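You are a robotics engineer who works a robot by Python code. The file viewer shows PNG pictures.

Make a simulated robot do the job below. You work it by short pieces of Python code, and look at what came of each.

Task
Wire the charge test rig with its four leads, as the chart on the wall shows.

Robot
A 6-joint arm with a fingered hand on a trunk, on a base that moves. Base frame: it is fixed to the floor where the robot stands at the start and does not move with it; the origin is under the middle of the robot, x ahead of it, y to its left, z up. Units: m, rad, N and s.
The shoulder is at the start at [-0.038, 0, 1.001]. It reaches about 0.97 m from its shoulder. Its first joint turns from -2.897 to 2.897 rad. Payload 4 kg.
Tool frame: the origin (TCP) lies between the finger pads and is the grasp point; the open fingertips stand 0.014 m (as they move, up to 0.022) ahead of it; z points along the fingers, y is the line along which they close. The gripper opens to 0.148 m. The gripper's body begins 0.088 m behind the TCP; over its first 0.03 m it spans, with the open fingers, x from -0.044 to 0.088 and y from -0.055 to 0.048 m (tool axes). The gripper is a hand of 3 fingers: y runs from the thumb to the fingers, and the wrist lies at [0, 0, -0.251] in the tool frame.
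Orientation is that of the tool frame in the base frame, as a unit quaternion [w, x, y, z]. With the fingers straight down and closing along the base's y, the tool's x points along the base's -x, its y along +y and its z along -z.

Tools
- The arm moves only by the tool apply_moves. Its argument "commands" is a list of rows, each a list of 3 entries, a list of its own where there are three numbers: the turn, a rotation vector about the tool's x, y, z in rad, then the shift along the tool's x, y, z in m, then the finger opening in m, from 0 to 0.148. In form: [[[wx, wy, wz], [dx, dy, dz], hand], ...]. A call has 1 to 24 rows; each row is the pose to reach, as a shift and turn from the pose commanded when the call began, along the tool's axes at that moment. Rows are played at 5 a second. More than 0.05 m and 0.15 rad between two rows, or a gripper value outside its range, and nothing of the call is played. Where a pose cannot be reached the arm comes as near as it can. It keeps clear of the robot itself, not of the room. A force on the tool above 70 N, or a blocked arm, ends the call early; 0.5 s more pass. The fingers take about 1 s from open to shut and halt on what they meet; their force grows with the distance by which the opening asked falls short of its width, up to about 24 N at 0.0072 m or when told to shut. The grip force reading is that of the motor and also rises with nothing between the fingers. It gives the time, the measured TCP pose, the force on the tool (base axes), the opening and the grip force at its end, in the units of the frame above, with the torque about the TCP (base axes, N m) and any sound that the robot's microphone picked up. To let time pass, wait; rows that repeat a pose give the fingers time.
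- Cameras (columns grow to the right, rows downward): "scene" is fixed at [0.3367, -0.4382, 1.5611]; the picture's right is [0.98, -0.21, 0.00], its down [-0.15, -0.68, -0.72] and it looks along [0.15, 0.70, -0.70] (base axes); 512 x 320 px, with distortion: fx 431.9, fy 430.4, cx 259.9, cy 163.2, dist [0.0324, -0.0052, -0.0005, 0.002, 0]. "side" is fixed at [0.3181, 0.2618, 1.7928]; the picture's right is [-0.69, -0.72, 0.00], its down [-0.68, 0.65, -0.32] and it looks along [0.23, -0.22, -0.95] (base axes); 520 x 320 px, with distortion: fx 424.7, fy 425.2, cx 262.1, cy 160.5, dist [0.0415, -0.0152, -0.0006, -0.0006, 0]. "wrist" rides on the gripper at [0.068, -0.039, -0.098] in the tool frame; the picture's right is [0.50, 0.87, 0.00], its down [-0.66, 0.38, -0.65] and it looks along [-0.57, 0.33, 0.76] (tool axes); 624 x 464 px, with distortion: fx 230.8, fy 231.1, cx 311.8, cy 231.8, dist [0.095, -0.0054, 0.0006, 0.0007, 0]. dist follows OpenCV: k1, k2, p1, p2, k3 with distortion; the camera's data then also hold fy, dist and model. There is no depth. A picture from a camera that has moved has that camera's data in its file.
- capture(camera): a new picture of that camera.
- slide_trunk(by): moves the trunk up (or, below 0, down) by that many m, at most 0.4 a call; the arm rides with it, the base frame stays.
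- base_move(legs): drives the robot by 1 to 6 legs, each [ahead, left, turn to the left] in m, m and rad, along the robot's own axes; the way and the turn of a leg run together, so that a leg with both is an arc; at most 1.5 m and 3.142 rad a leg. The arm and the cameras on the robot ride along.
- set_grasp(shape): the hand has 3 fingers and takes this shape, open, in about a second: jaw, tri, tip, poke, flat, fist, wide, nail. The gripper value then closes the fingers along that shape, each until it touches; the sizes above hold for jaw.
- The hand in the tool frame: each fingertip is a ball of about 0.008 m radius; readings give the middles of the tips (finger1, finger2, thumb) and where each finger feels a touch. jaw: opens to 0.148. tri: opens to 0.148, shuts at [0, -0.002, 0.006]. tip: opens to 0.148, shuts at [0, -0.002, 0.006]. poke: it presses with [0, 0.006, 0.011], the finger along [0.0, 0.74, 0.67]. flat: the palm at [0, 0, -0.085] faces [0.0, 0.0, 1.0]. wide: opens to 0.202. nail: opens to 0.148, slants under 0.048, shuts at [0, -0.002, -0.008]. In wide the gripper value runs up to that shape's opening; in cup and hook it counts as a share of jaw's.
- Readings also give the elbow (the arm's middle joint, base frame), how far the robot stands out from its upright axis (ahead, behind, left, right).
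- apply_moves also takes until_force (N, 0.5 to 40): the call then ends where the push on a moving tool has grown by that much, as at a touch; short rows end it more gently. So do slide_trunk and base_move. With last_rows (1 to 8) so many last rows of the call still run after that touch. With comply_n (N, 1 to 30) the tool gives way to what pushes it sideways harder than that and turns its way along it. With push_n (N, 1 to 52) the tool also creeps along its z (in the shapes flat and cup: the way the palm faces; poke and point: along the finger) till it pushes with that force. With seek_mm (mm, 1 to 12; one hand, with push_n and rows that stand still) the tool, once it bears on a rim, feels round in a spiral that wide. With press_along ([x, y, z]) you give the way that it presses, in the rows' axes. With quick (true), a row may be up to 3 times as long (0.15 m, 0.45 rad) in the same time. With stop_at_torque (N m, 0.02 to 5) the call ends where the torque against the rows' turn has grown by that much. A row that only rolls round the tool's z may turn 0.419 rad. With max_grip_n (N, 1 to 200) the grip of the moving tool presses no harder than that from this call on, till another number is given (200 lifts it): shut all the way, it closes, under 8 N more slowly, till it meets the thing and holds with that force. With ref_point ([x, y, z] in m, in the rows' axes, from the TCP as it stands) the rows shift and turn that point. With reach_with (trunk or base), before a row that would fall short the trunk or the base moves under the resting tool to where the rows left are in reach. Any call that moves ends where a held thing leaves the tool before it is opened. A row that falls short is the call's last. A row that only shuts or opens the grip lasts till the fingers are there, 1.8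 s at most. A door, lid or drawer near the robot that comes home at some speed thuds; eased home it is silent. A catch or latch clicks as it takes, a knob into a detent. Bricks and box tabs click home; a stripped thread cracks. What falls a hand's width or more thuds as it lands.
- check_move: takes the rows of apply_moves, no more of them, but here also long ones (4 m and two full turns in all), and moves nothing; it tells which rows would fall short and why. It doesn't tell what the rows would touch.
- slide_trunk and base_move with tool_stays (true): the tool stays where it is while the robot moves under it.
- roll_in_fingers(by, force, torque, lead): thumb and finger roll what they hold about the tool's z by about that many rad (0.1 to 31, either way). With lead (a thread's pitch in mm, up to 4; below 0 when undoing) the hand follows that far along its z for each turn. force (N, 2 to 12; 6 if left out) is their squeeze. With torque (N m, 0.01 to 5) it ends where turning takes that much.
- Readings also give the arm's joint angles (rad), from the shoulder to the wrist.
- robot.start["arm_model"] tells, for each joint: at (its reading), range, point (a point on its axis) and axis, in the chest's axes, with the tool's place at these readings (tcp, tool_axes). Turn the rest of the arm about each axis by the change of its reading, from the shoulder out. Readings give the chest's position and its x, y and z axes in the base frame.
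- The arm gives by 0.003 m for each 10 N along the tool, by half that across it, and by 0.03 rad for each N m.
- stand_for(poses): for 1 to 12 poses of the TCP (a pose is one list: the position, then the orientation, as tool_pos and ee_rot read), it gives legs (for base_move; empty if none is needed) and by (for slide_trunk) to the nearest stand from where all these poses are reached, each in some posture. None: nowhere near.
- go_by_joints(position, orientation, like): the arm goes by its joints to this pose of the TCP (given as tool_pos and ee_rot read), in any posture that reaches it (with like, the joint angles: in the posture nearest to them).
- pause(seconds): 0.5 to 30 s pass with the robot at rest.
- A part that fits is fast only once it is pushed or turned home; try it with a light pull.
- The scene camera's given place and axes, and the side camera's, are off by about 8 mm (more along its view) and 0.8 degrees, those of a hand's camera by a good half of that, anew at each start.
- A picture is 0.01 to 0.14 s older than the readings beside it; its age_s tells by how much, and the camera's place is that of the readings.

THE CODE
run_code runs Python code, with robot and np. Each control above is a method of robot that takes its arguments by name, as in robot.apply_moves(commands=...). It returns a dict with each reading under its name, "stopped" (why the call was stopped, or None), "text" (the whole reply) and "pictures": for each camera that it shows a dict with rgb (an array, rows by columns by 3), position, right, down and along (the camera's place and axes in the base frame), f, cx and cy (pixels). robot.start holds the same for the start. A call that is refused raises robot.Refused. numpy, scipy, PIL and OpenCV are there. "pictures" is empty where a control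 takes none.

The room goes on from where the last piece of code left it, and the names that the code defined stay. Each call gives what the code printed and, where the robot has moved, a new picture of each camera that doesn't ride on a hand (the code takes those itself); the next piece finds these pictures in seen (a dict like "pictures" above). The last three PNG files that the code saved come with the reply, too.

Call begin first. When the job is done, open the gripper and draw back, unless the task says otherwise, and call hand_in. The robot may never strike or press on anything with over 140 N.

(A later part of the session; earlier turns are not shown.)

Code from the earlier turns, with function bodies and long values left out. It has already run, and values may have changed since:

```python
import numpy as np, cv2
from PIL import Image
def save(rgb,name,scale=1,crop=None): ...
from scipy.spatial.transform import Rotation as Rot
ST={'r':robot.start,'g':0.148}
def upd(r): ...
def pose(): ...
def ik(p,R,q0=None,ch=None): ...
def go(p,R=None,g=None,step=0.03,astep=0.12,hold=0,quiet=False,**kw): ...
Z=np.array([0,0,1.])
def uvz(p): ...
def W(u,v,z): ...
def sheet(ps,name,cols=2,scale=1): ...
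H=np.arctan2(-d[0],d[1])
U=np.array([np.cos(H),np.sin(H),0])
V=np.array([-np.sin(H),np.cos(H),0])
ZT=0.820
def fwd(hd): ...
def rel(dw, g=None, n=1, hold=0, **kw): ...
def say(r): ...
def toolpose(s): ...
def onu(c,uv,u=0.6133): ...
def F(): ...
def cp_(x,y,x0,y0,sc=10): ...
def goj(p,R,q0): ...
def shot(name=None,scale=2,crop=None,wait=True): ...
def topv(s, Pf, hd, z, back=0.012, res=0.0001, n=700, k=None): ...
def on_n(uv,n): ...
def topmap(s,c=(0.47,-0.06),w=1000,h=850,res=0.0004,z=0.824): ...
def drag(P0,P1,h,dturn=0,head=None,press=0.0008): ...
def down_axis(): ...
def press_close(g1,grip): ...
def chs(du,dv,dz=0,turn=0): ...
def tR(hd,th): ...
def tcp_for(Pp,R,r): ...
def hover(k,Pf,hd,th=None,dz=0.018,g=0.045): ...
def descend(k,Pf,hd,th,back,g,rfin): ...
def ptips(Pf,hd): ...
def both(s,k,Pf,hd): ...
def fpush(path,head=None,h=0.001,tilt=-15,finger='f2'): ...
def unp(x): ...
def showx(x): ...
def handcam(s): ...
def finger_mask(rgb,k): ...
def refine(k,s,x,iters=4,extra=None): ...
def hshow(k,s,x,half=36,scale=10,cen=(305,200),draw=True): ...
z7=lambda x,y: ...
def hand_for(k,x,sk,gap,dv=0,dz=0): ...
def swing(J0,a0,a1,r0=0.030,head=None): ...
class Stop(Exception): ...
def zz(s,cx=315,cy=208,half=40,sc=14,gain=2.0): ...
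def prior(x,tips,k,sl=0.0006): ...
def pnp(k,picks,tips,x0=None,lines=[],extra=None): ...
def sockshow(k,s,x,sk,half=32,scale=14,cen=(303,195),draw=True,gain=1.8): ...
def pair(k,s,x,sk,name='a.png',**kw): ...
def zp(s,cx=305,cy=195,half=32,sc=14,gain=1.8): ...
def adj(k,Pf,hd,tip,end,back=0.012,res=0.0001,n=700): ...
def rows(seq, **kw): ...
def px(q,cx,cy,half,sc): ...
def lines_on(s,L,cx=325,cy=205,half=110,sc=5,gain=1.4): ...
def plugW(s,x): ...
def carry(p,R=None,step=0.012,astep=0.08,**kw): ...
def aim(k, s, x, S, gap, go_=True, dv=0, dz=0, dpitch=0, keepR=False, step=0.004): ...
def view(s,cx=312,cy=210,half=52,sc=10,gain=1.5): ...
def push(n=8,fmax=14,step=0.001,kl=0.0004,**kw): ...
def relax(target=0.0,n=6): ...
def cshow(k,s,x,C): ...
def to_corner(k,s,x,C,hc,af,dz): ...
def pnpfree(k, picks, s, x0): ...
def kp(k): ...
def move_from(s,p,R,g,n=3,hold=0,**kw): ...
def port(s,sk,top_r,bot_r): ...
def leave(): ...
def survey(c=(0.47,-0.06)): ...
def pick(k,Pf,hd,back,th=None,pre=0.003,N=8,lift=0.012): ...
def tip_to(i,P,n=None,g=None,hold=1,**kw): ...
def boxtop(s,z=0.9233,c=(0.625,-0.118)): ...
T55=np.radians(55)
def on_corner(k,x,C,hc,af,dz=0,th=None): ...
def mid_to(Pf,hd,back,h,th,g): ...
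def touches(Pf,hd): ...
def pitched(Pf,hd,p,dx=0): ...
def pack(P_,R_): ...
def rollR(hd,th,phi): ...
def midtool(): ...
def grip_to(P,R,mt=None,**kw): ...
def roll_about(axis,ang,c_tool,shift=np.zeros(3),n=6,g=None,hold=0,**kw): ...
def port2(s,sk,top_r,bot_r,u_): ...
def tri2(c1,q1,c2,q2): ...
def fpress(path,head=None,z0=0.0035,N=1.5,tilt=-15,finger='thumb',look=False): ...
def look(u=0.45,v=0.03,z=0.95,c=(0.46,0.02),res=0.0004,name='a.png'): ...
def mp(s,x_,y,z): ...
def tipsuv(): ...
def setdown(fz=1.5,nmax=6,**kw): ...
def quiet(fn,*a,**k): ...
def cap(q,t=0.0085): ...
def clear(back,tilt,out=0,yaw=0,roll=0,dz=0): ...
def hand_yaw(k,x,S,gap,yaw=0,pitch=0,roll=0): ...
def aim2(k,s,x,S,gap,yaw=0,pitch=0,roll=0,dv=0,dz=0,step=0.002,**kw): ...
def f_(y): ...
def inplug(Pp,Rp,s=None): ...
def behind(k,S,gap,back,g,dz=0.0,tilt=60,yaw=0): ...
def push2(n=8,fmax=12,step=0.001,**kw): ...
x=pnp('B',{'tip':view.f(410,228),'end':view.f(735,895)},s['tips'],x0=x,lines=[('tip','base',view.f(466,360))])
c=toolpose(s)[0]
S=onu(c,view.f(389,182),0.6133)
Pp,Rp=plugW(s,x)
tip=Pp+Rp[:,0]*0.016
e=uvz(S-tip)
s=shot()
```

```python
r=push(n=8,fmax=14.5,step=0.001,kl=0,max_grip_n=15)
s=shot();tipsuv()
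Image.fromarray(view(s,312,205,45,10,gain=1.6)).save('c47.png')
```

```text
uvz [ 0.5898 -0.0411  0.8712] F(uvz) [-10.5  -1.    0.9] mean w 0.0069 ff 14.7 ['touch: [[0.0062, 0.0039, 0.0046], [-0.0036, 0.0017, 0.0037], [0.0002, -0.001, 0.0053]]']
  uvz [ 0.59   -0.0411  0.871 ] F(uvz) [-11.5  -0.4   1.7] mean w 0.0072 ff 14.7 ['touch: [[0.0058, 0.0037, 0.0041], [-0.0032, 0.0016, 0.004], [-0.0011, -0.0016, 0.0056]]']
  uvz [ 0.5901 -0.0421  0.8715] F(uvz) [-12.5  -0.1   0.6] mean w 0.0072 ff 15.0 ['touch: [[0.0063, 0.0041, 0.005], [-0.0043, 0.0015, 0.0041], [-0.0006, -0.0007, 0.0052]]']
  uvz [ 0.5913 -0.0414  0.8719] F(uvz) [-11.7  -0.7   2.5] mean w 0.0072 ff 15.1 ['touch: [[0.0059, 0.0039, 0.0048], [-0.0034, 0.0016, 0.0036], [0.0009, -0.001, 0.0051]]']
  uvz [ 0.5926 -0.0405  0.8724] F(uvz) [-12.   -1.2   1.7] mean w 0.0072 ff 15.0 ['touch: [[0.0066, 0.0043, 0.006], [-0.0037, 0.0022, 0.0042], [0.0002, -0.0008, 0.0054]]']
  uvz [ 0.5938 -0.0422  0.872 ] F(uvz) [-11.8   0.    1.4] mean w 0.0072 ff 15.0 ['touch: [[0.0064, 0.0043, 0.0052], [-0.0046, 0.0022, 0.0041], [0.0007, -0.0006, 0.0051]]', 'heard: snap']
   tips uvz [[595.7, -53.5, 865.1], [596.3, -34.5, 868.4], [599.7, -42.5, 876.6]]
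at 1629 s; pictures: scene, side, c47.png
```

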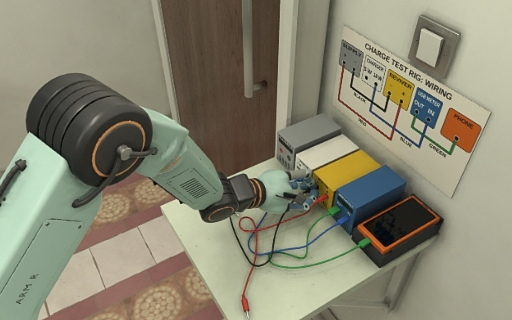

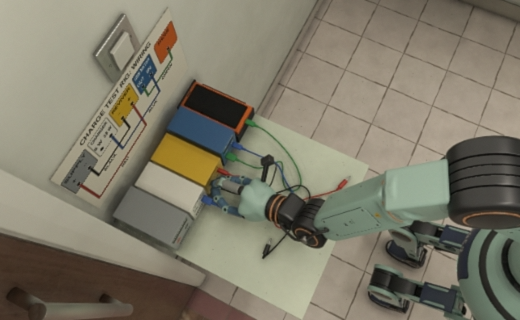

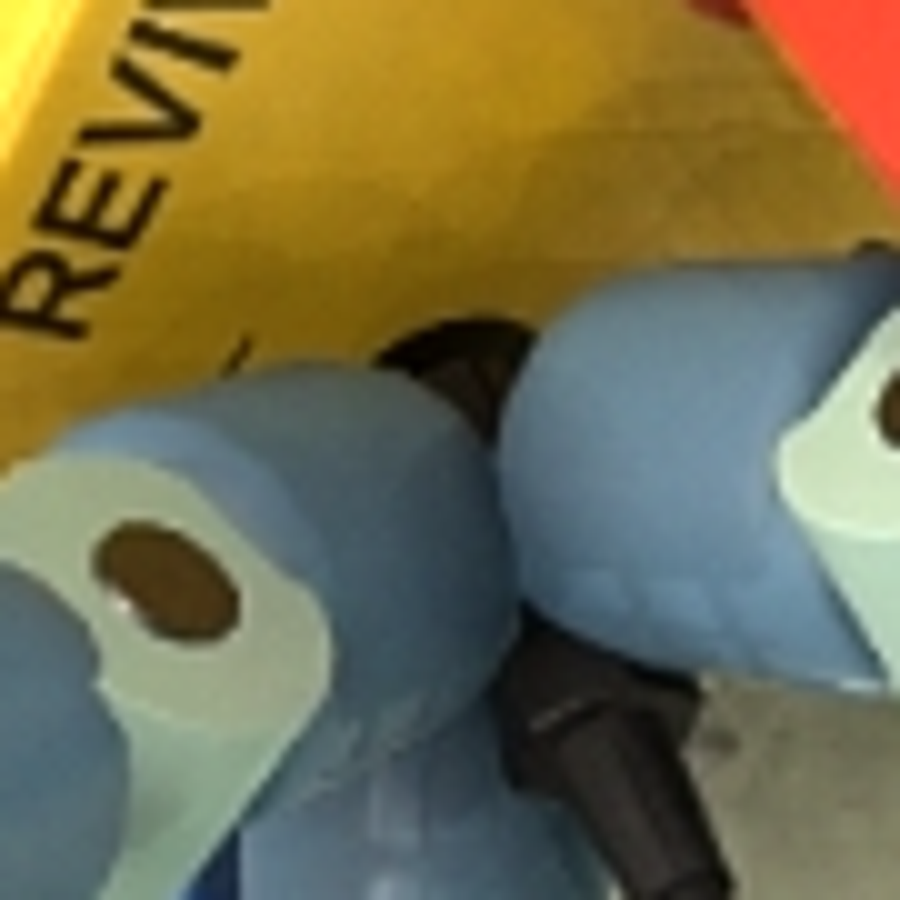

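```python
r=push(n=5,fmax=15.5,step=0.0008,kl=0)
upd(robot.pause(seconds=1.0))
s1=shot()
relax(0,n=8)
relax(2.0,n=3)
s2=shot()
relax(0)
sheet([view(s1,312,205,45,8,gain=1.6),view(s2,312,205,45,8,gain=1.6)],'c48.png')
```

```text
uvz [ 0.5939 -0.0419  0.8707] F(uvz) [-11.7  -0.    1.7] mean w 0.0072 ff 15.3 ['touch: [[0.0056, 0.0038, 0.0054], [-0.0041, 0.002, 0.0039], [0.0003, -0.001, 0.0047]]']
  uvz [ 0.5943 -0.0417  0.8706] F(uvz) [-14.6  -1.1   2.6] mean w 0.0072 ff 14.9 ['touch: [[0.0059, 0.0038, 0.0046], [-0.0041, 0.0019, 0.0038], [0.0001, -0.0013, 0.0052]]']
  uvz [ 0.5943 -0.0417  0.8706] F(uvz) [-14.2  -1.2   2.3] mean w 0.0072 ff 14.9 ['touch: [[0.0055, 0.0038, 0.005], [-0.0042, 0.0019, 0.0034], [-0.0003, -0.0012, 0.0055]]']
  uvz [ 0.5948 -0.0416  0.8714] F(uvz) [-16.4  -0.6   3.1] mean w 0.0073 ff 14.8 ['touch: [[0.0061, 0.0035, 0.0052], [-0.0041, 0.0014, 0.0043], [0.0001, -0.0007, 0.0041]]']
  uvz [ 0.5946 -0.0417  0.8716] F(uvz) [-12.8  -0.5   1. ] mean w 0.0073 ff 15.8 ['touch: [[0.0066, 0.0035, 0.0053], [-0.004, 0.0023, 0.0048], [-0.0012, -0.0008, 0.0048]]']
  uvz [ 0.5943 -0.0418  0.8717] F(uvz) [-8.4  0.5  0.7] mean w 0.0073 ff 15.5 ['touch: [[0.0048, 0.0037, 0.0049], [-0.0046, 0.0018, 0.0042], [-0.0011, -0.0005, 0.0055]]']
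  uvz [ 0.593  -0.0409  0.8714] F(uvz) [-4.2  0.2  0.6] mean w 0.0073 ff 15.2 ['touch: [[0.006, 0.0042, 0.0051], [-0.0035, 0.0019, 0.0044], [-0.0009, -0.0008, 0.0049]]']
  uvz [ 0.5926 -0.0408  0.8718] F(uvz) [-1.3 -0.7 -1.3] mean w 0.0072 ff 15.2 ['touch: [[0.006, 0.0037, 0.005], [-0.0038, 0.0015, 0.0039], [-0.0004, -0.0004, 0.0046]]']
  uvz [ 0.5926 -0.0408  0.8717] F(uvz) [-0.6 -0.8 -0.8] mean w 0.0072 ff 14.9 ['touch: [[0.0056, 0.0044, 0.0047], [-0.0037, 0.0014, 0.0042], [-0.0002, -0.0009, 0.0049]]']
  uvz [ 0.5934 -0.0413  0.8717] F(uvz) [ 2.6  0.5 -0.3] mean w 0.0071 ff 15.0 ['touch: [[0.0059, 0.003, 0.0043], [-0.004, 0.0008, 0.0048], [-0.0005, -0.0027, 0.0048]]']
  uvz [ 0.5935 -0.0413  0.8717] F(uvz) [ 0.7  0.3 -0. ] mean w 0.007 ff 14.5 ['touch: [[0.0058, 0.0029, 0.0055], [-0.0033, 0.0009, 0.0049], [-0.001, -0.002, 0.0046]]']
  uvz [ 0.5935 -0.0413  0.8717] F(uvz) [0.5 0.2 0.2] mean w 0.007 ff 14.8 ['touch: [[0.0062, 0.0022, 0.005], [-0.0045, 0.0011, 0.0049], [-0.0013, -0.0022, 0.0045]]']
at 1642 s; pictures: scene, side, c48.png
```

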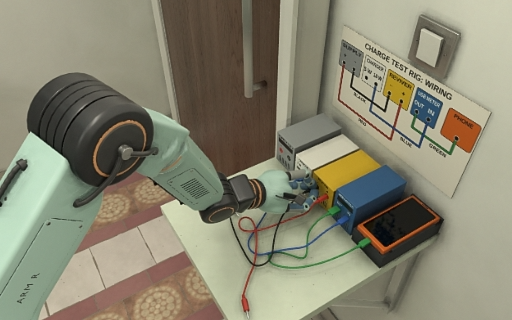

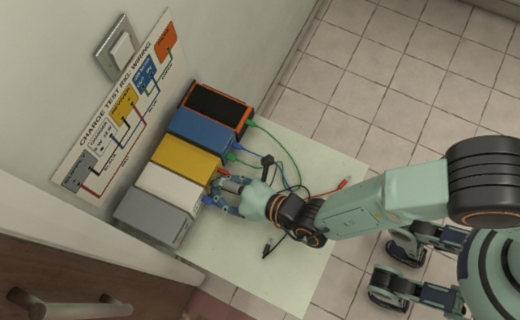

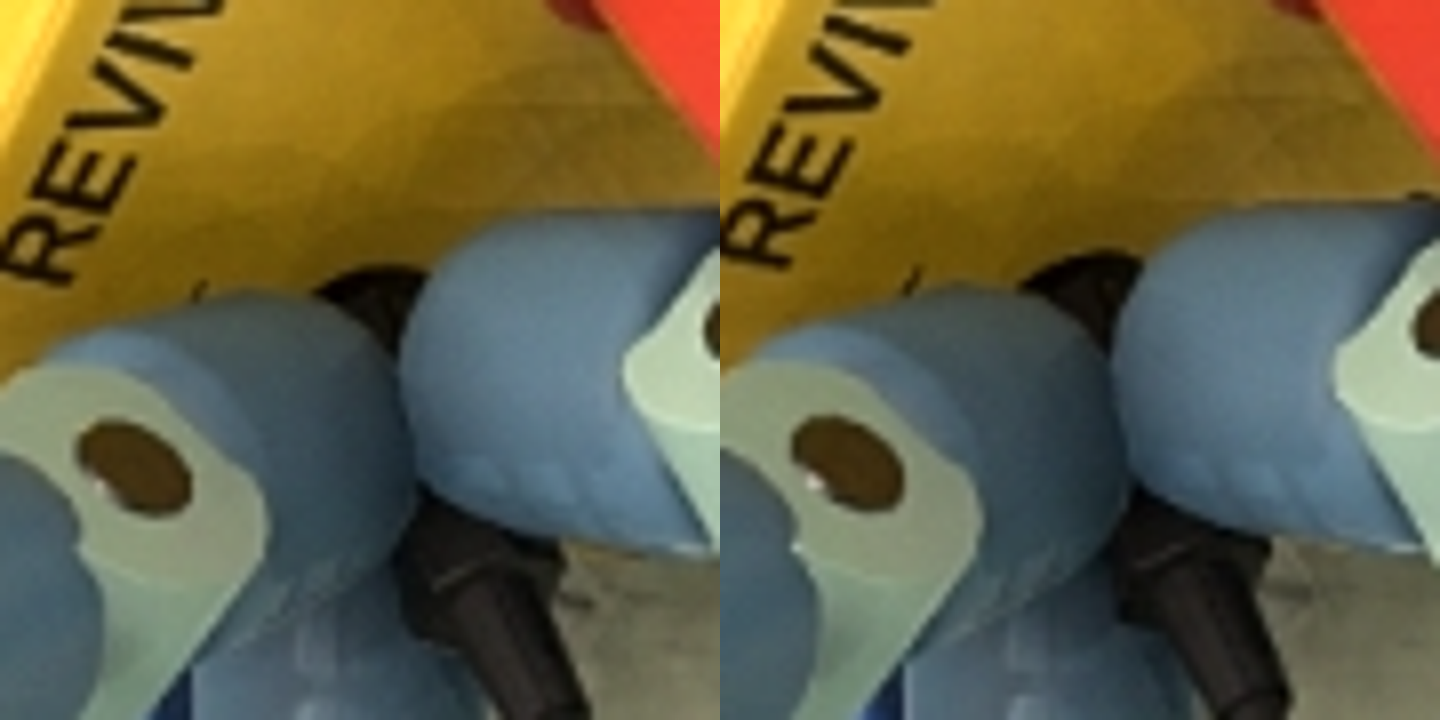

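```python
rows([(np.zeros(3),0.015),(-U*0.0005,0.016),(-U*0.002,0.017),(-U*0.005,0.017),(-U*0.005,0.017)])
s1=shot();tipsuv()
rel(Z*0.022-U*0.002,n=6)
leave()
Image.fromarray(view(s1,312,205,52,8,gain=1.6)).save('c49.png')
s=look(u=0.42,v=-0.01,z=0.96,c=(0.44,-0.02),res=0.0004,name='c50.png')
save(s['rgb'],'c51.png',1.6)
```

```text
uvz [ 0.5884 -0.0413  0.8719] F(uvz) [0.6 0.1 0.6]  w 0.0173 ff 0.0 []
   tips [[14.9, 10.2, 6.9], [-16.2, 9.5, 6.1], [0.2, -16.9, 6.2]]
   tips uvz [[589.8, -56.4, 860.6], [590.7, -26.0, 860.7], [600.6, -41.4, 884.5]]
  uvz [ 0.5867 -0.04    0.8927] F(uvz) [-0.2  0.3 -0.6]  w 0.0163 ff 0.1 []
  uvz [ 0.5772 -0.041   0.9228] F(uvz) [ 0.3 -0.3 -0.5]  w 0.0163 ff 0.0 []
at 1651 s; pictures: scene, side, c49.png, c50.png, c51.png
```

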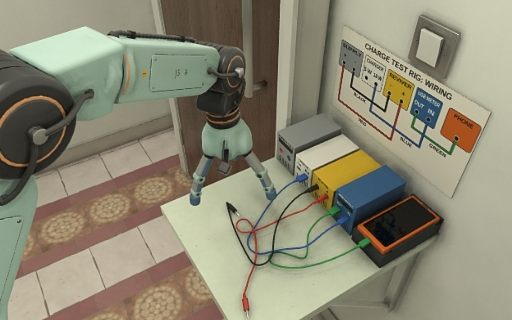

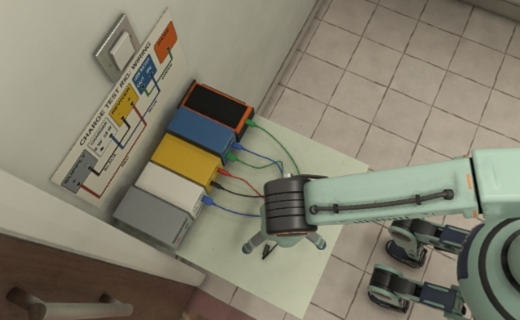

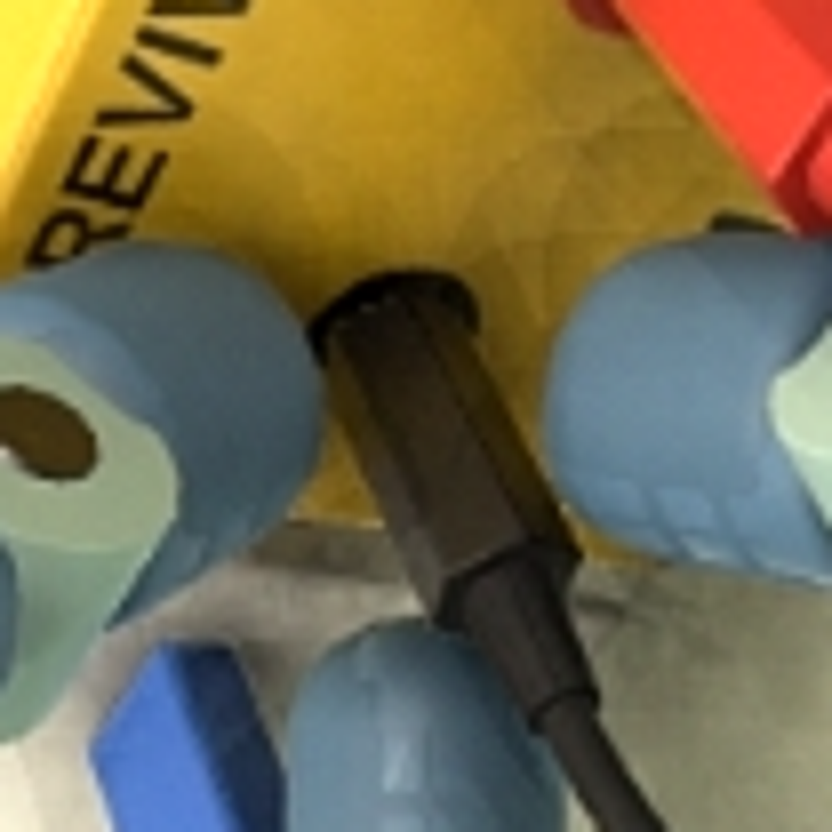

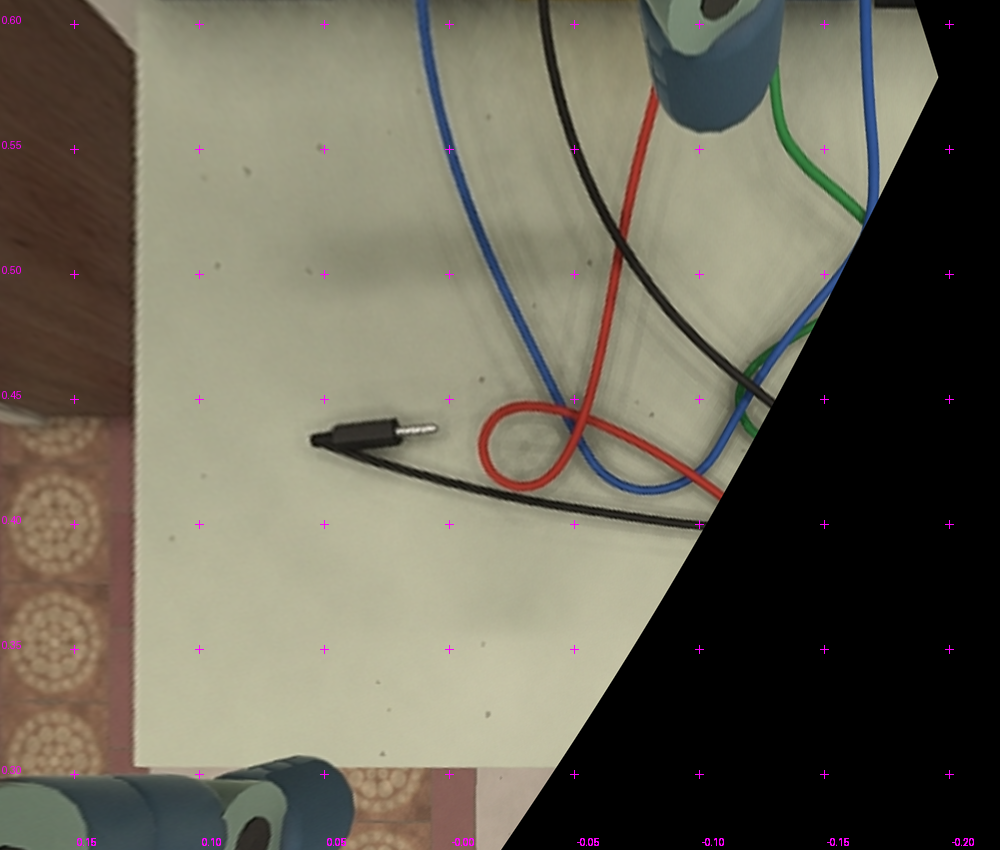

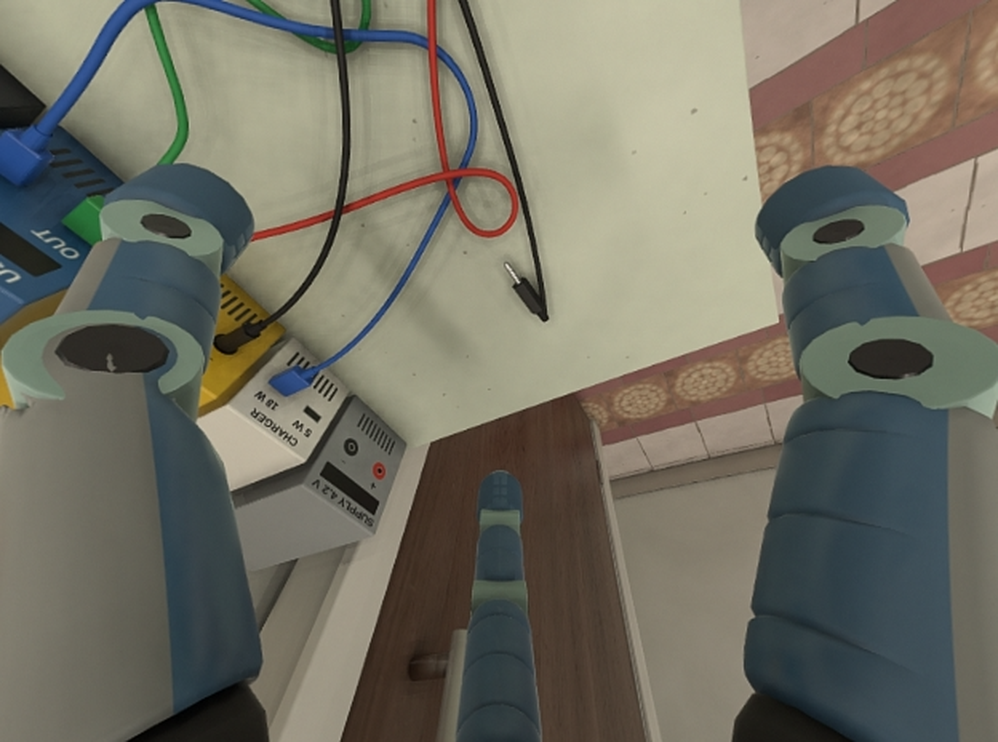

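```python
q=mp(s,425,474,ZT+0.003);print(q,mp(s,437,428,ZT+0.005),mp(s,313,440,ZT+0.005))
fpress([(q[0],q[1]),(0.395,0.016),(0.362,0.022)])
s=look(u=0.42,v=-0.01,z=0.96,c=(0.44,-0.02),res=0.0004,name='c52.png')
```

```text
[0.4204 0.0101 0.823 ] [0.4383 0.0047 0.825 ] [0.4336 0.0541 0.825 ]
(array([-0.4219,  0.4325,  0.    ,  1.6923,  0.0344,  1.0806, -2.7303]), 8.108158831936808e-11)
  uvz [0.3442 0.0097 0.8563] F(uvz) [ 0.2 -0.1  1.4] mean w 0.1471 ff 0.0 []
   tips uvz [[303.7, -61.3, 860.5], [303.1, 80.3, 861.1], [422.1, 9.8, 829.9]]
  uvz [0.3178 0.0154 0.8567] F(uvz) [0.6 0.3 1. ]  w 0.1479 ff 0.1 []
  uvz [0.2844 0.0212 0.8572] F(uvz) [1.1 0.1 1.3]  w 0.1479 ff 0.0 []
  uvz [0.2855 0.0217 0.8971] F(uvz) [ 0.1 -0.3 -0.4]  w 0.1479 ff 0.0 []
at 1667 s; pictures: scene, side, c52.png
```

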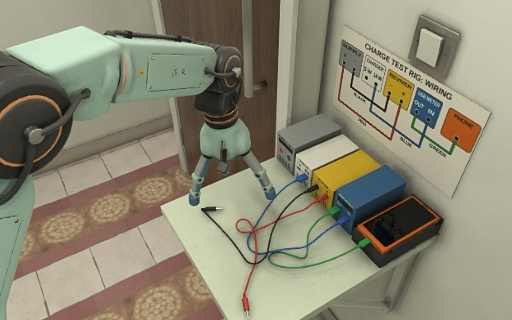

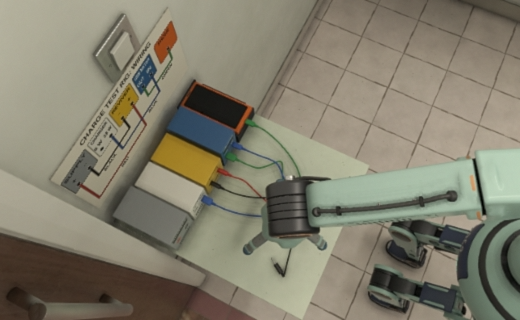

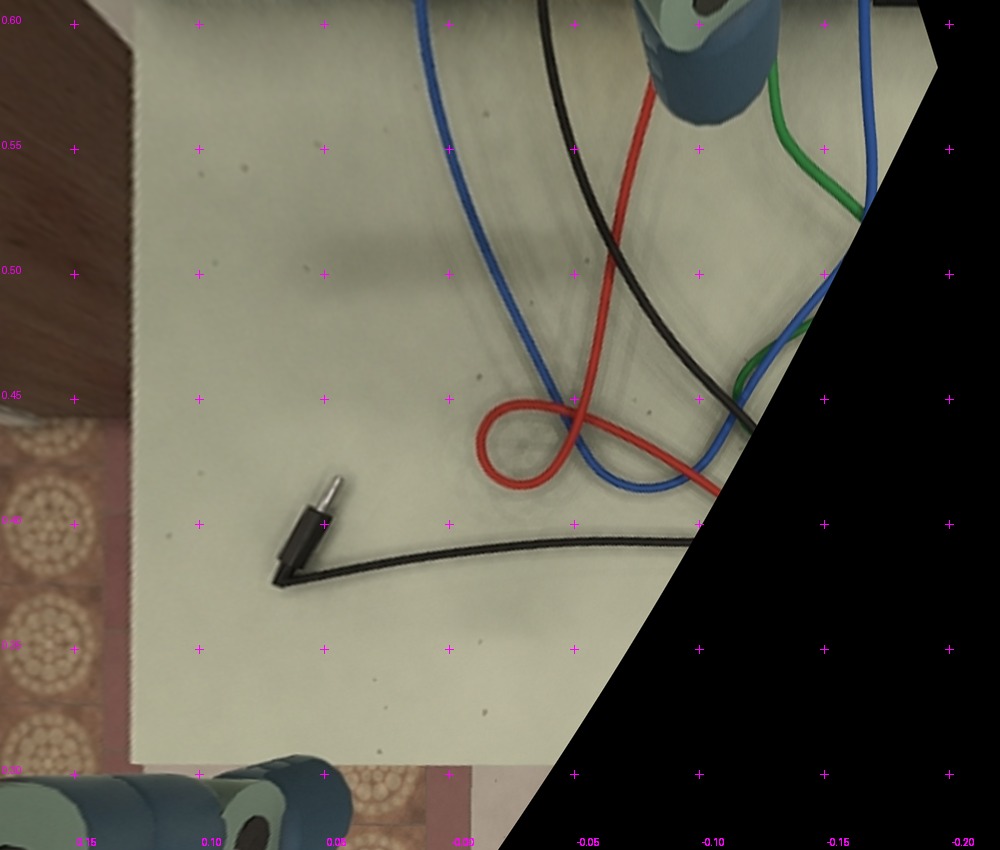

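```python
J0=mp(s,279,583,ZT+0.005);print(J0,mp(s,340,477,ZT+0.005))
swing(J0[:2],-55,2,r0=0.040)
s=look(u=0.42,v=0.01,z=0.95,c=(0.42,0.03),res=0.0003,name='c53.png')
```

```text
[0.3766 0.0676 0.825 ] [0.4188 0.0433 0.825 ]
(array([-0.4838,  0.4211,  0.    ,  1.7263,  0.0394,  1.0561, -2.6717]), 1.2486926087756923e-12)
  uvz [0.3231 0.0352 0.8569] F(uvz) [ 0.4 -0.3  0.7]  w 0.1479 ff 0.0 []
  uvz [0.3303 0.0417 0.8565] F(uvz) [ 0.8  0.1 -0.1]  w 0.1479 ff 0.2 []
  uvz [0.3356 0.0491 0.8559] F(uvz) [ 0.2 -0.2 -0.4]  w 0.1479 ff 0.1 []
  uvz [0.3385 0.0604 0.8562] F(uvz) [ 0.2 -0.5 -0.3]  w 0.1479 ff 0.0 []
  uvz [0.3402 0.0686 0.856 ] F(uvz) [0.2 0.  0. ]  w 0.1479 ff 0.2 []
  uvz [0.3395 0.0704 0.8968] F(uvz) [-1.1  0.3  0.1]  w 0.1479 ff 0.1 []
at 1681 s; pictures: scene, side, c53.png
```

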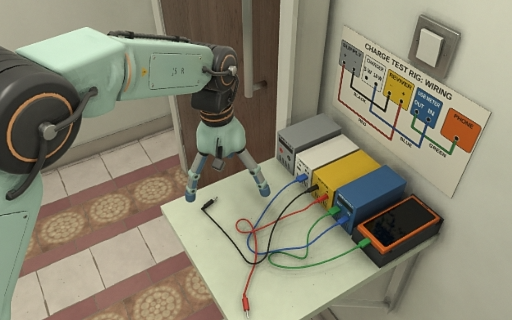

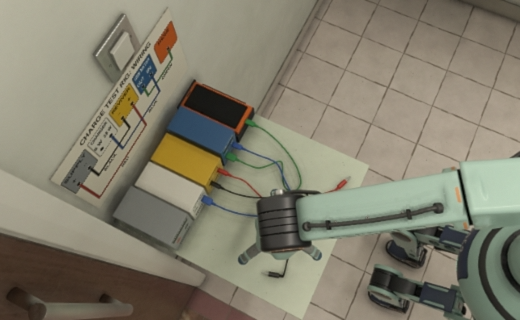

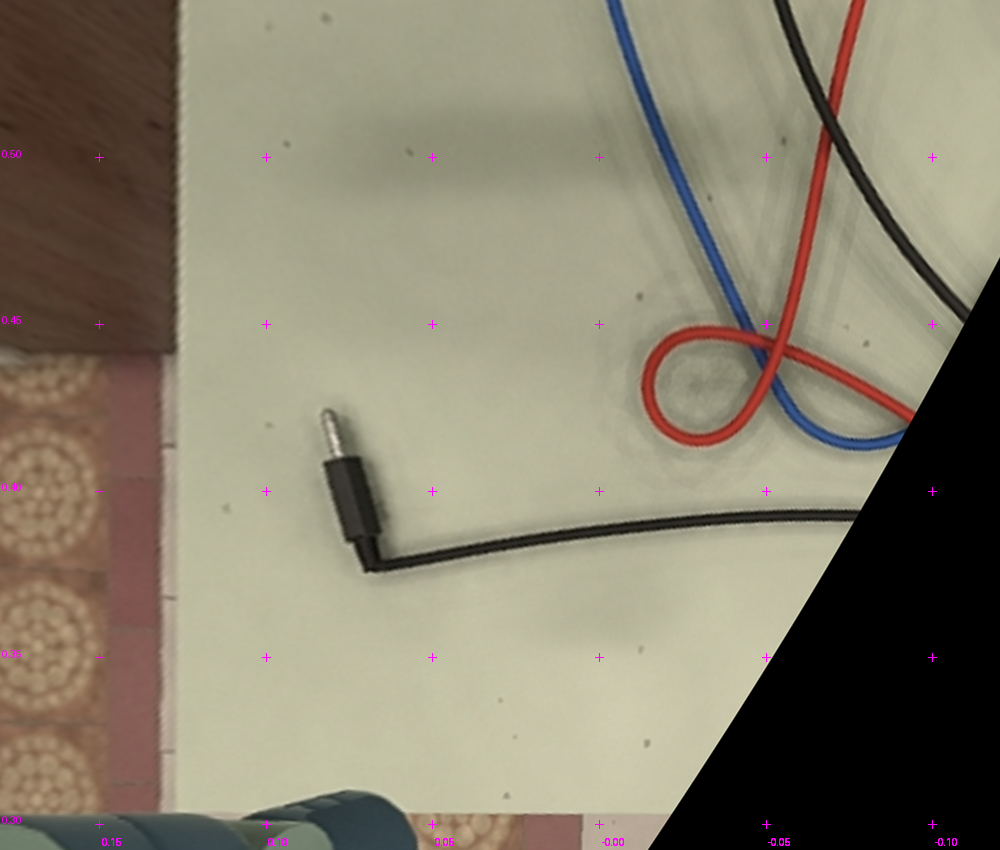

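```python
t_,e_=mp(s,328,409,ZT+0.005),mp(s,372,571,ZT+0.005);d_=W(*t_)-W(*e_);print(t_,e_,np.linalg.norm(d_))
hb=np.arctan2(d_[1],d_[0]);Pb=W(*t_)-fwd(hb)*0.016;Pb[2]=ZT+0.0049;print(uvz(Pb),np.degrees(hb-H))
go(W(0.38,0.06,0.92),tR(H-np.radians(15),np.radians(40)),g=0.045,quiet=True)
print(ik(Pb+Z*0.012,tR(hb,T55)))
Rr=Rot.from_rotvec(U*np.radians(-24)).as_matrix()@tR(H,T55)
print(ik(W(0.47,0.125,0.835),tR(H,T55)),ik(W(0.47,0.125,0.83),Rr),ik(W(0.585,0.0677,0.87),tR(H,np.radians(65))),ik(W(0.585,0.1016,0.87),tR(H,np.radians(65))),sep='\n')
s=hover('B',Pb,hb,th=T55,dz=0.018)
sheet(both(s,'B',Pb,hb),'c54.png')
```

```text
[0.4244 0.0809 0.825 ] [0.3761 0.0677 0.825 ] 0.05013278885693946
[0.409  0.0767 0.8249] 15.195248529787296
(array([-0.6495,  0.4417,  0.    ,  2.2963, -2.5927,  0.7866, -0.2801]), 1.63949197228966e-13)
(array([-0.7524,  0.5967,  0.    ,  1.9307, -2.0257,  0.7743, -0.6011]), 3.448297334190668e-15)
(array([-0.8303,  0.7103,  0.    ,  1.7656, -1.7132,  0.9892, -1.1548]), 3.2577552176928193e-13)
(array([-0.5454,  0.6398,  0.    ,  1.7827, -2.3085,  0.7573, -0.525 ]), 1.3683861965833614e-10)
(array([-0.6   ,  0.6767,  0.    ,  1.7089, -2.2135,  0.7621, -0.6002]), 5.184598109225014e-12)
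[-0.707, 0.361, 0.0, 2.379, -2.525, 0.799, -0.309]
at 1686 s; pictures: scene, side, c54.png
```

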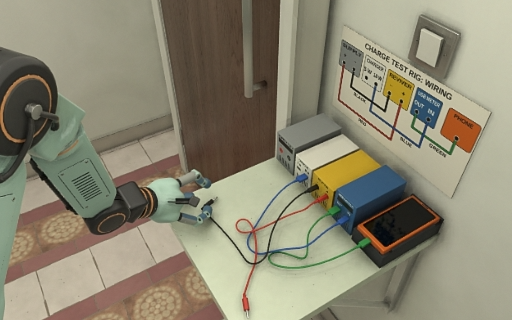

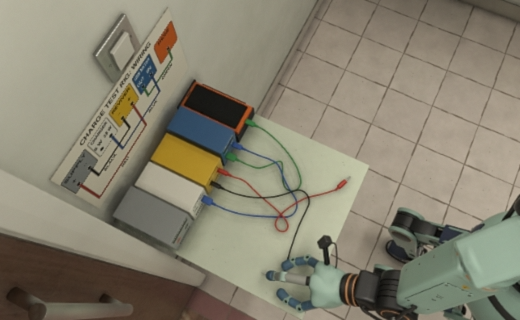

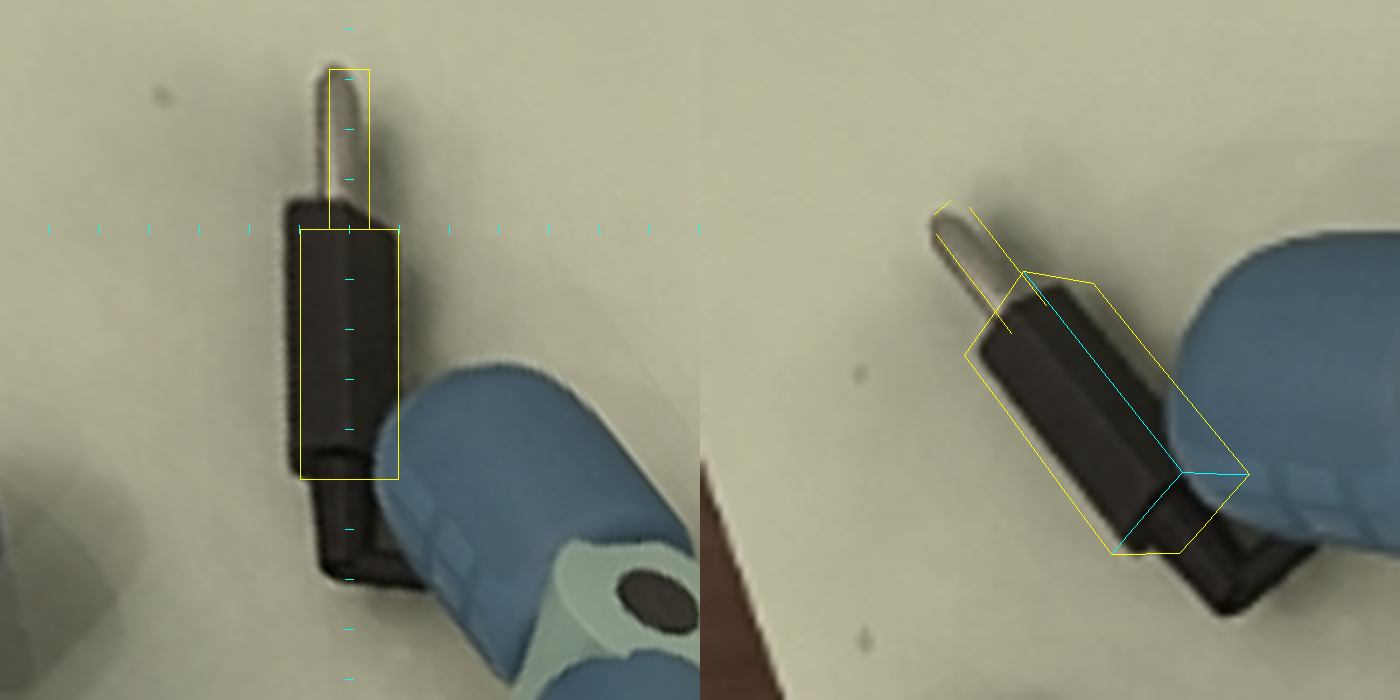

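```python
Pb,hb=adj('B',Pb,hb,(337,64),(345,572))
T50=np.radians(50)
s=descend('B',Pb,hb,T50,0.0175,0.020,0.0125)
rows([(-Z*.002,0.020),(-Z*.003,0.016),(-Z*.0035,0.005),(-Z*.0035,0.005)],max_grip_n=5)
s1=shot();ptips(Pb,hb);touches(Pb,hb)
sheet([view(s,322,225,60,6),view(s1,322,225,60,6)],'c55.png')
```

```text
len 0.0508 uvz [0.4094 0.0778 0.8249] head 16.1
  ! ["stopped in row 8: the force on the tool changed by as much as was asked; the commanded pose now lies on the row's line, as far along as the tool got"]
  uvz [0.3924 0.0725 0.8401] F(uvz) [-0.  -0.3  0.4] mean w 0.0193 ff 0.0 []
  tips in plug frame mm [[-18.9, -16.1, 9.1], [-18.8, 15.7, 9.1], [-1.4, -0.2, 29.8]]
  uvz [0.3912 0.0722 0.837 ] F(uvz) [ 0.1 -0.4  1.7]  w 0.0082 ff 5.8 ['touch: [[0.0048, 0.0037, 0.0082], [-0.004, 0.0033, 0.0058], -]']
   tips [[9.7, 3.6, 5.2], [-8.6, 3.3, 5.1], [0.0, -7.9, 4.5]]
  tips in plug frame mm [[-17.4, -10.0, 10.8], [-17.3, 8.3, 11.1], [-10.5, -0.3, 20.0]]
  touches [[-15.6, -5.7, 8.7, 5.1], [-16.8, 4.1, 10.1, 4.3], '-']
at 1694 s; pictures: scene, side, c55.png
```

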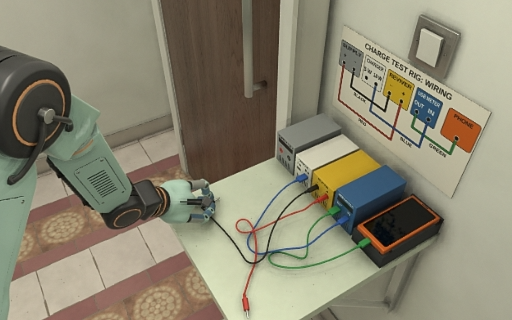

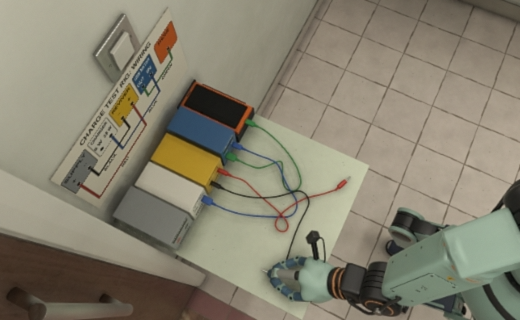

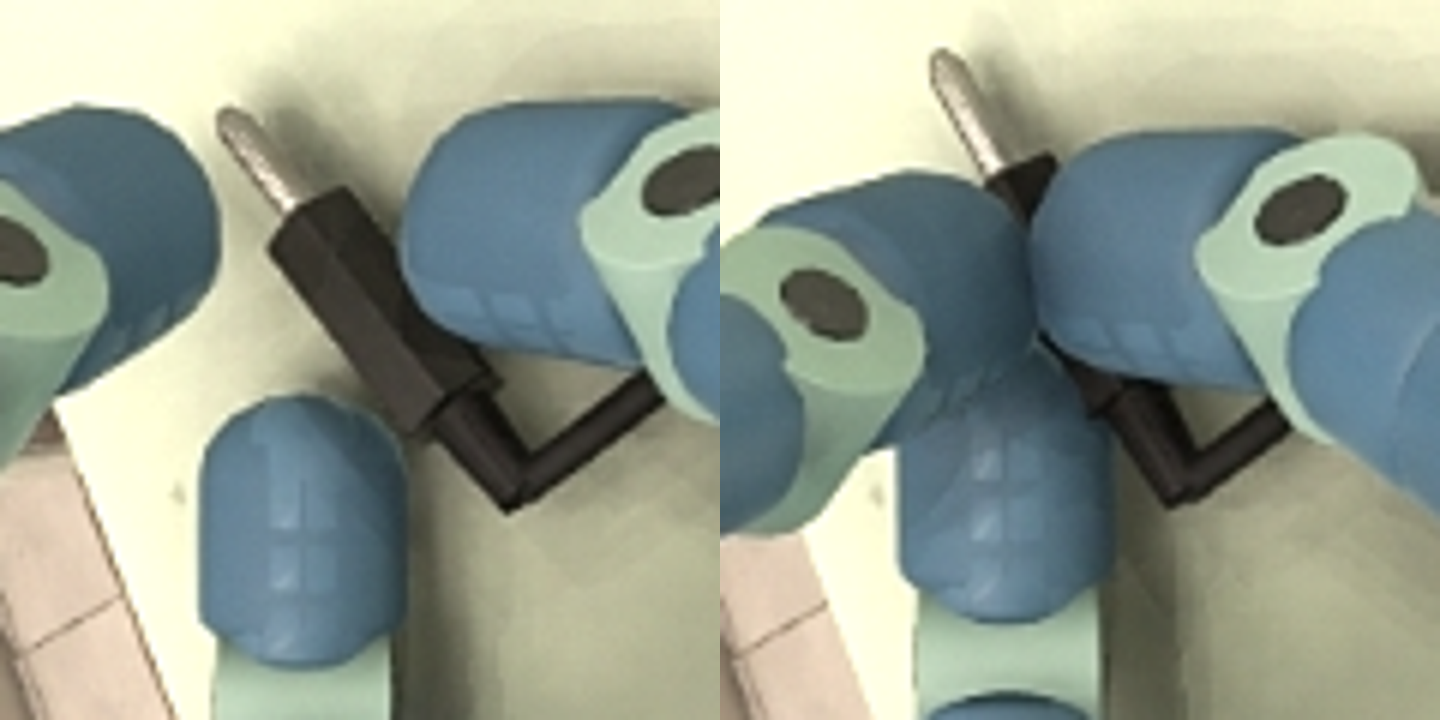

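```python
s1=shot();say(ST['r']);ptips(Pb,hb)
sheet(both(s1,'B',Pb,hb),'c56.png')
```

```text
uvz [0.3912 0.0722 0.8369] F(uvz) [-0.3 -0.4  1.1] mean w 0.0083 ff 5.2 ['touch: [[0.0047, 0.0033, 0.008], [-0.0044, 0.0045, 0.0063], -]']
  tips in plug frame mm [[-17.4, -10.0, 10.8], [-17.3, 8.3, 11.1], [-10.5, -0.3, 20.0]]
at 1695 s; pictures: scene, side, c56.png
```

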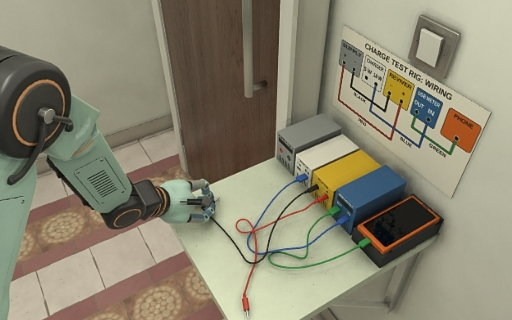

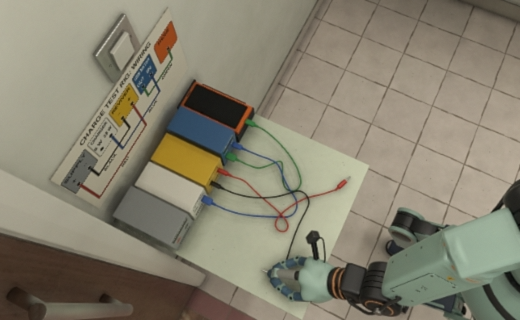

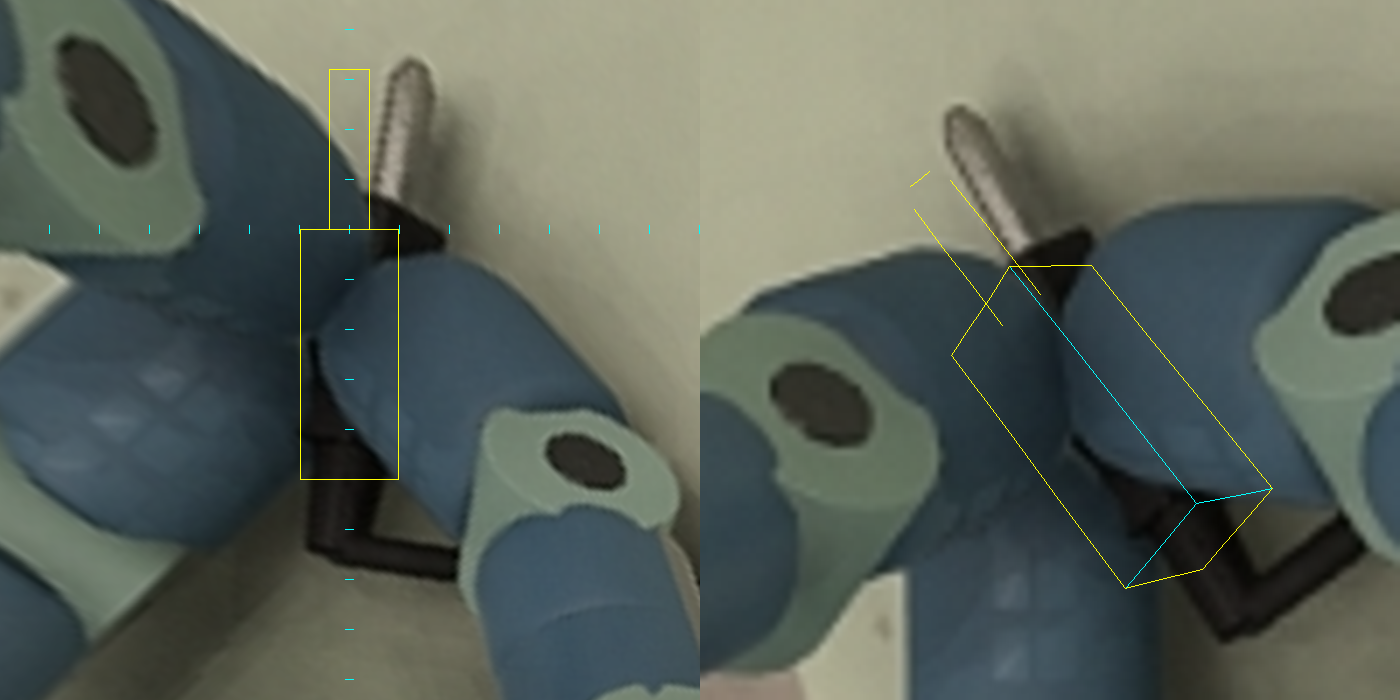

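```python
mt=midtool()
rel(Z*0.001,hold=1)
z_=(pose()[0]+pose()[1]@mt)[2];print(z_)
grip_to(W(0.44,0.085,z_),tR(H+np.radians(12),T50),mt,step=0.004)
grip_to(W(0.485,0.095,z_),tR(H+np.radians(9),T50),mt,step=0.004)
s1=shot();say(ST['r'])
rows([(Z*0.003,0.020),(Z*0.006,0.026),(Z*0.010,0.03)])
rel(Z*0.015,n=2)
Pb=W(0.503,0.095,ZT+0.0049);hb=H
s=hover('B',Pb,hb,th=T55,dz=0.018)
sheet(both(s,'B',Pb,hb),'c57.png')
```

```text
uvz [0.3912 0.0722 0.8369] F(uvz) [-0.8 -0.5  1.3]  w 0.0083 ff 5.3 ['touch: [[0.0051, 0.0037, 0.0083], [-0.0036, 0.0041, 0.0064], -]']
0.8309367766693017
  uvz [0.4834 0.0956 0.8382] F(uvz) [-0.1  0.1  0.4] mean w 0.0082 ff 4.5 ['touch: [[0.0036, 0.0046, 0.0067], [-0.0038, 0.0043, 0.008], -]']
  uvz [0.484  0.0975 0.8465] F(uvz) [0.  0.  0.3]  w 0.0295 ff 0.0 []
   tips [[19.5, 12.4, 5.3], [-20.0, 11.8, 7.0], [0.2, -23.3, 4.8]]
  uvz [0.4827 0.0962 0.862 ] F(uvz) [0.4 0.2 0.1]  w 0.03 ff 0.1 []
[-0.719, 0.517, 0.0, 1.986, -2.044, 0.742, -0.614]
at 1706 s; pictures: scene, side, c57.png
```

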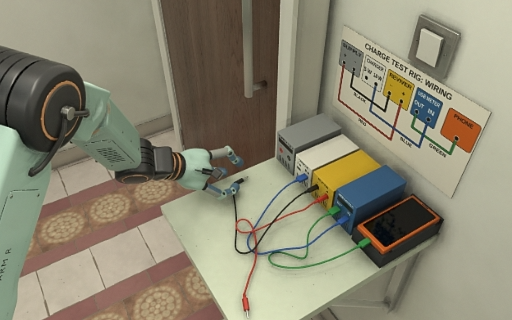

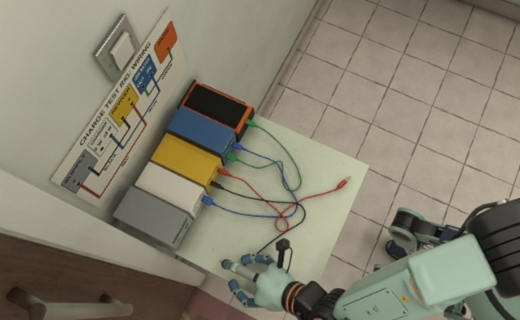

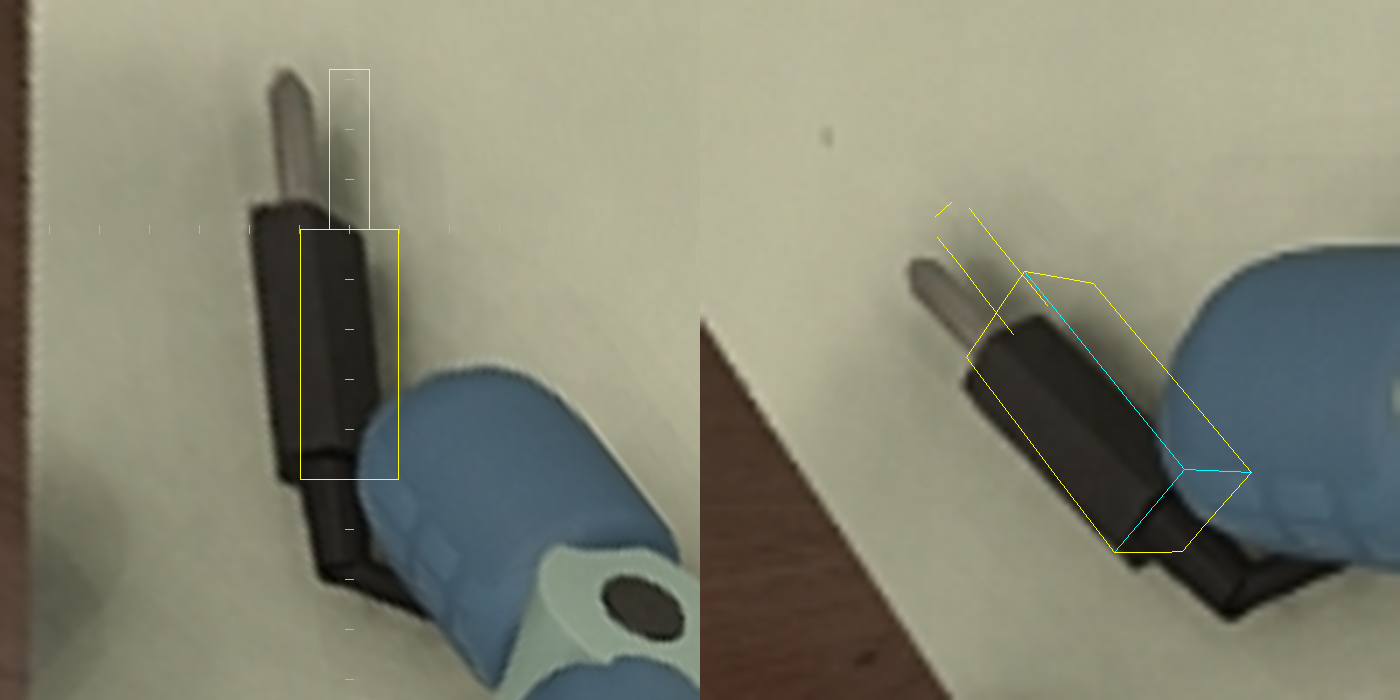

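```python
Pb,hb=adj('B',Pb,hb,(285,69),(341,576))
s=descend('B',Pb,hb,T55,0.0185,0.020,0.0125)
if F()[2]<1.2: setdown(1.2,nmax=3)
rows([(-Z*.002,0.020),(-Z*.003,0.016),(-Z*.003,0.005),(-Z*.003,0.005)],max_grip_n=4)
s1=shot();ptips(Pb,hb);touches(Pb,hb)
sheet([view(s,322,225,60,6),view(s1,322,225,60,6)],'c58.png')
```

```text
len 0.051 uvz [0.5031 0.0997 0.8249] head 6.3
  ! ['touch: [[0.018, 0.0157, 0.011], [-0.0178, 0.0159, 0.0111], -]', "stopped in row 9: the force on the tool changed by as much as was asked; the commanded pose now lies on the row's line, as far along as the tool got"]
  uvz [0.4829 0.0972 0.8399] F(uvz) [0.2 0.2 1.1] mean w 0.0192 ff 0.1 ['touch: [[0.018, 0.0159, 0.0114], [-0.0181, 0.0156, 0.0101], -]']
  tips in plug frame mm [[-20.3, -17.1, 9.5], [-20.4, 16.4, 8.9], [-4.4, -0.0, 30.8]]
  uvz [0.4831 0.0969 0.8402] F(uvz) [-0.6  0.5  3.4] mean w 0.0187 ff 0.1 ['touch: [[0.0186, 0.0161, 0.0109], [-0.0188, 0.0158, 0.011], -]']
   tips uvz [[484.9, 80.2, 829.8], [481.2, 113.5, 829.2], [498.9, 98.9, 851.0]]
  uvz [0.4839 0.0966 0.835 ] F(uvz) [-0.5  0.2  0. ] mean w 0.0145 ff 3.9 ['touch: [[0.0054, 0.0085, 0.0061], [-0.0056, 0.0083, 0.006], -]']
   tips [[10.8, 4.7, 3.6], [-10.9, 4.5, 3.9], [0.2, -10.8, 4.1]]
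  tips in plug frame mm [[-19.3, -11.8, 9.1], [-18.8, 9.9, 9.0], [-9.9, -1.2, 21.5]]
  touches [[-19.1, -5.6, 5.1, 7.4], [-19.6, 4.8, 4.9, 6.6], '-']
at 1718 s; pictures: scene, side, c58.png
```

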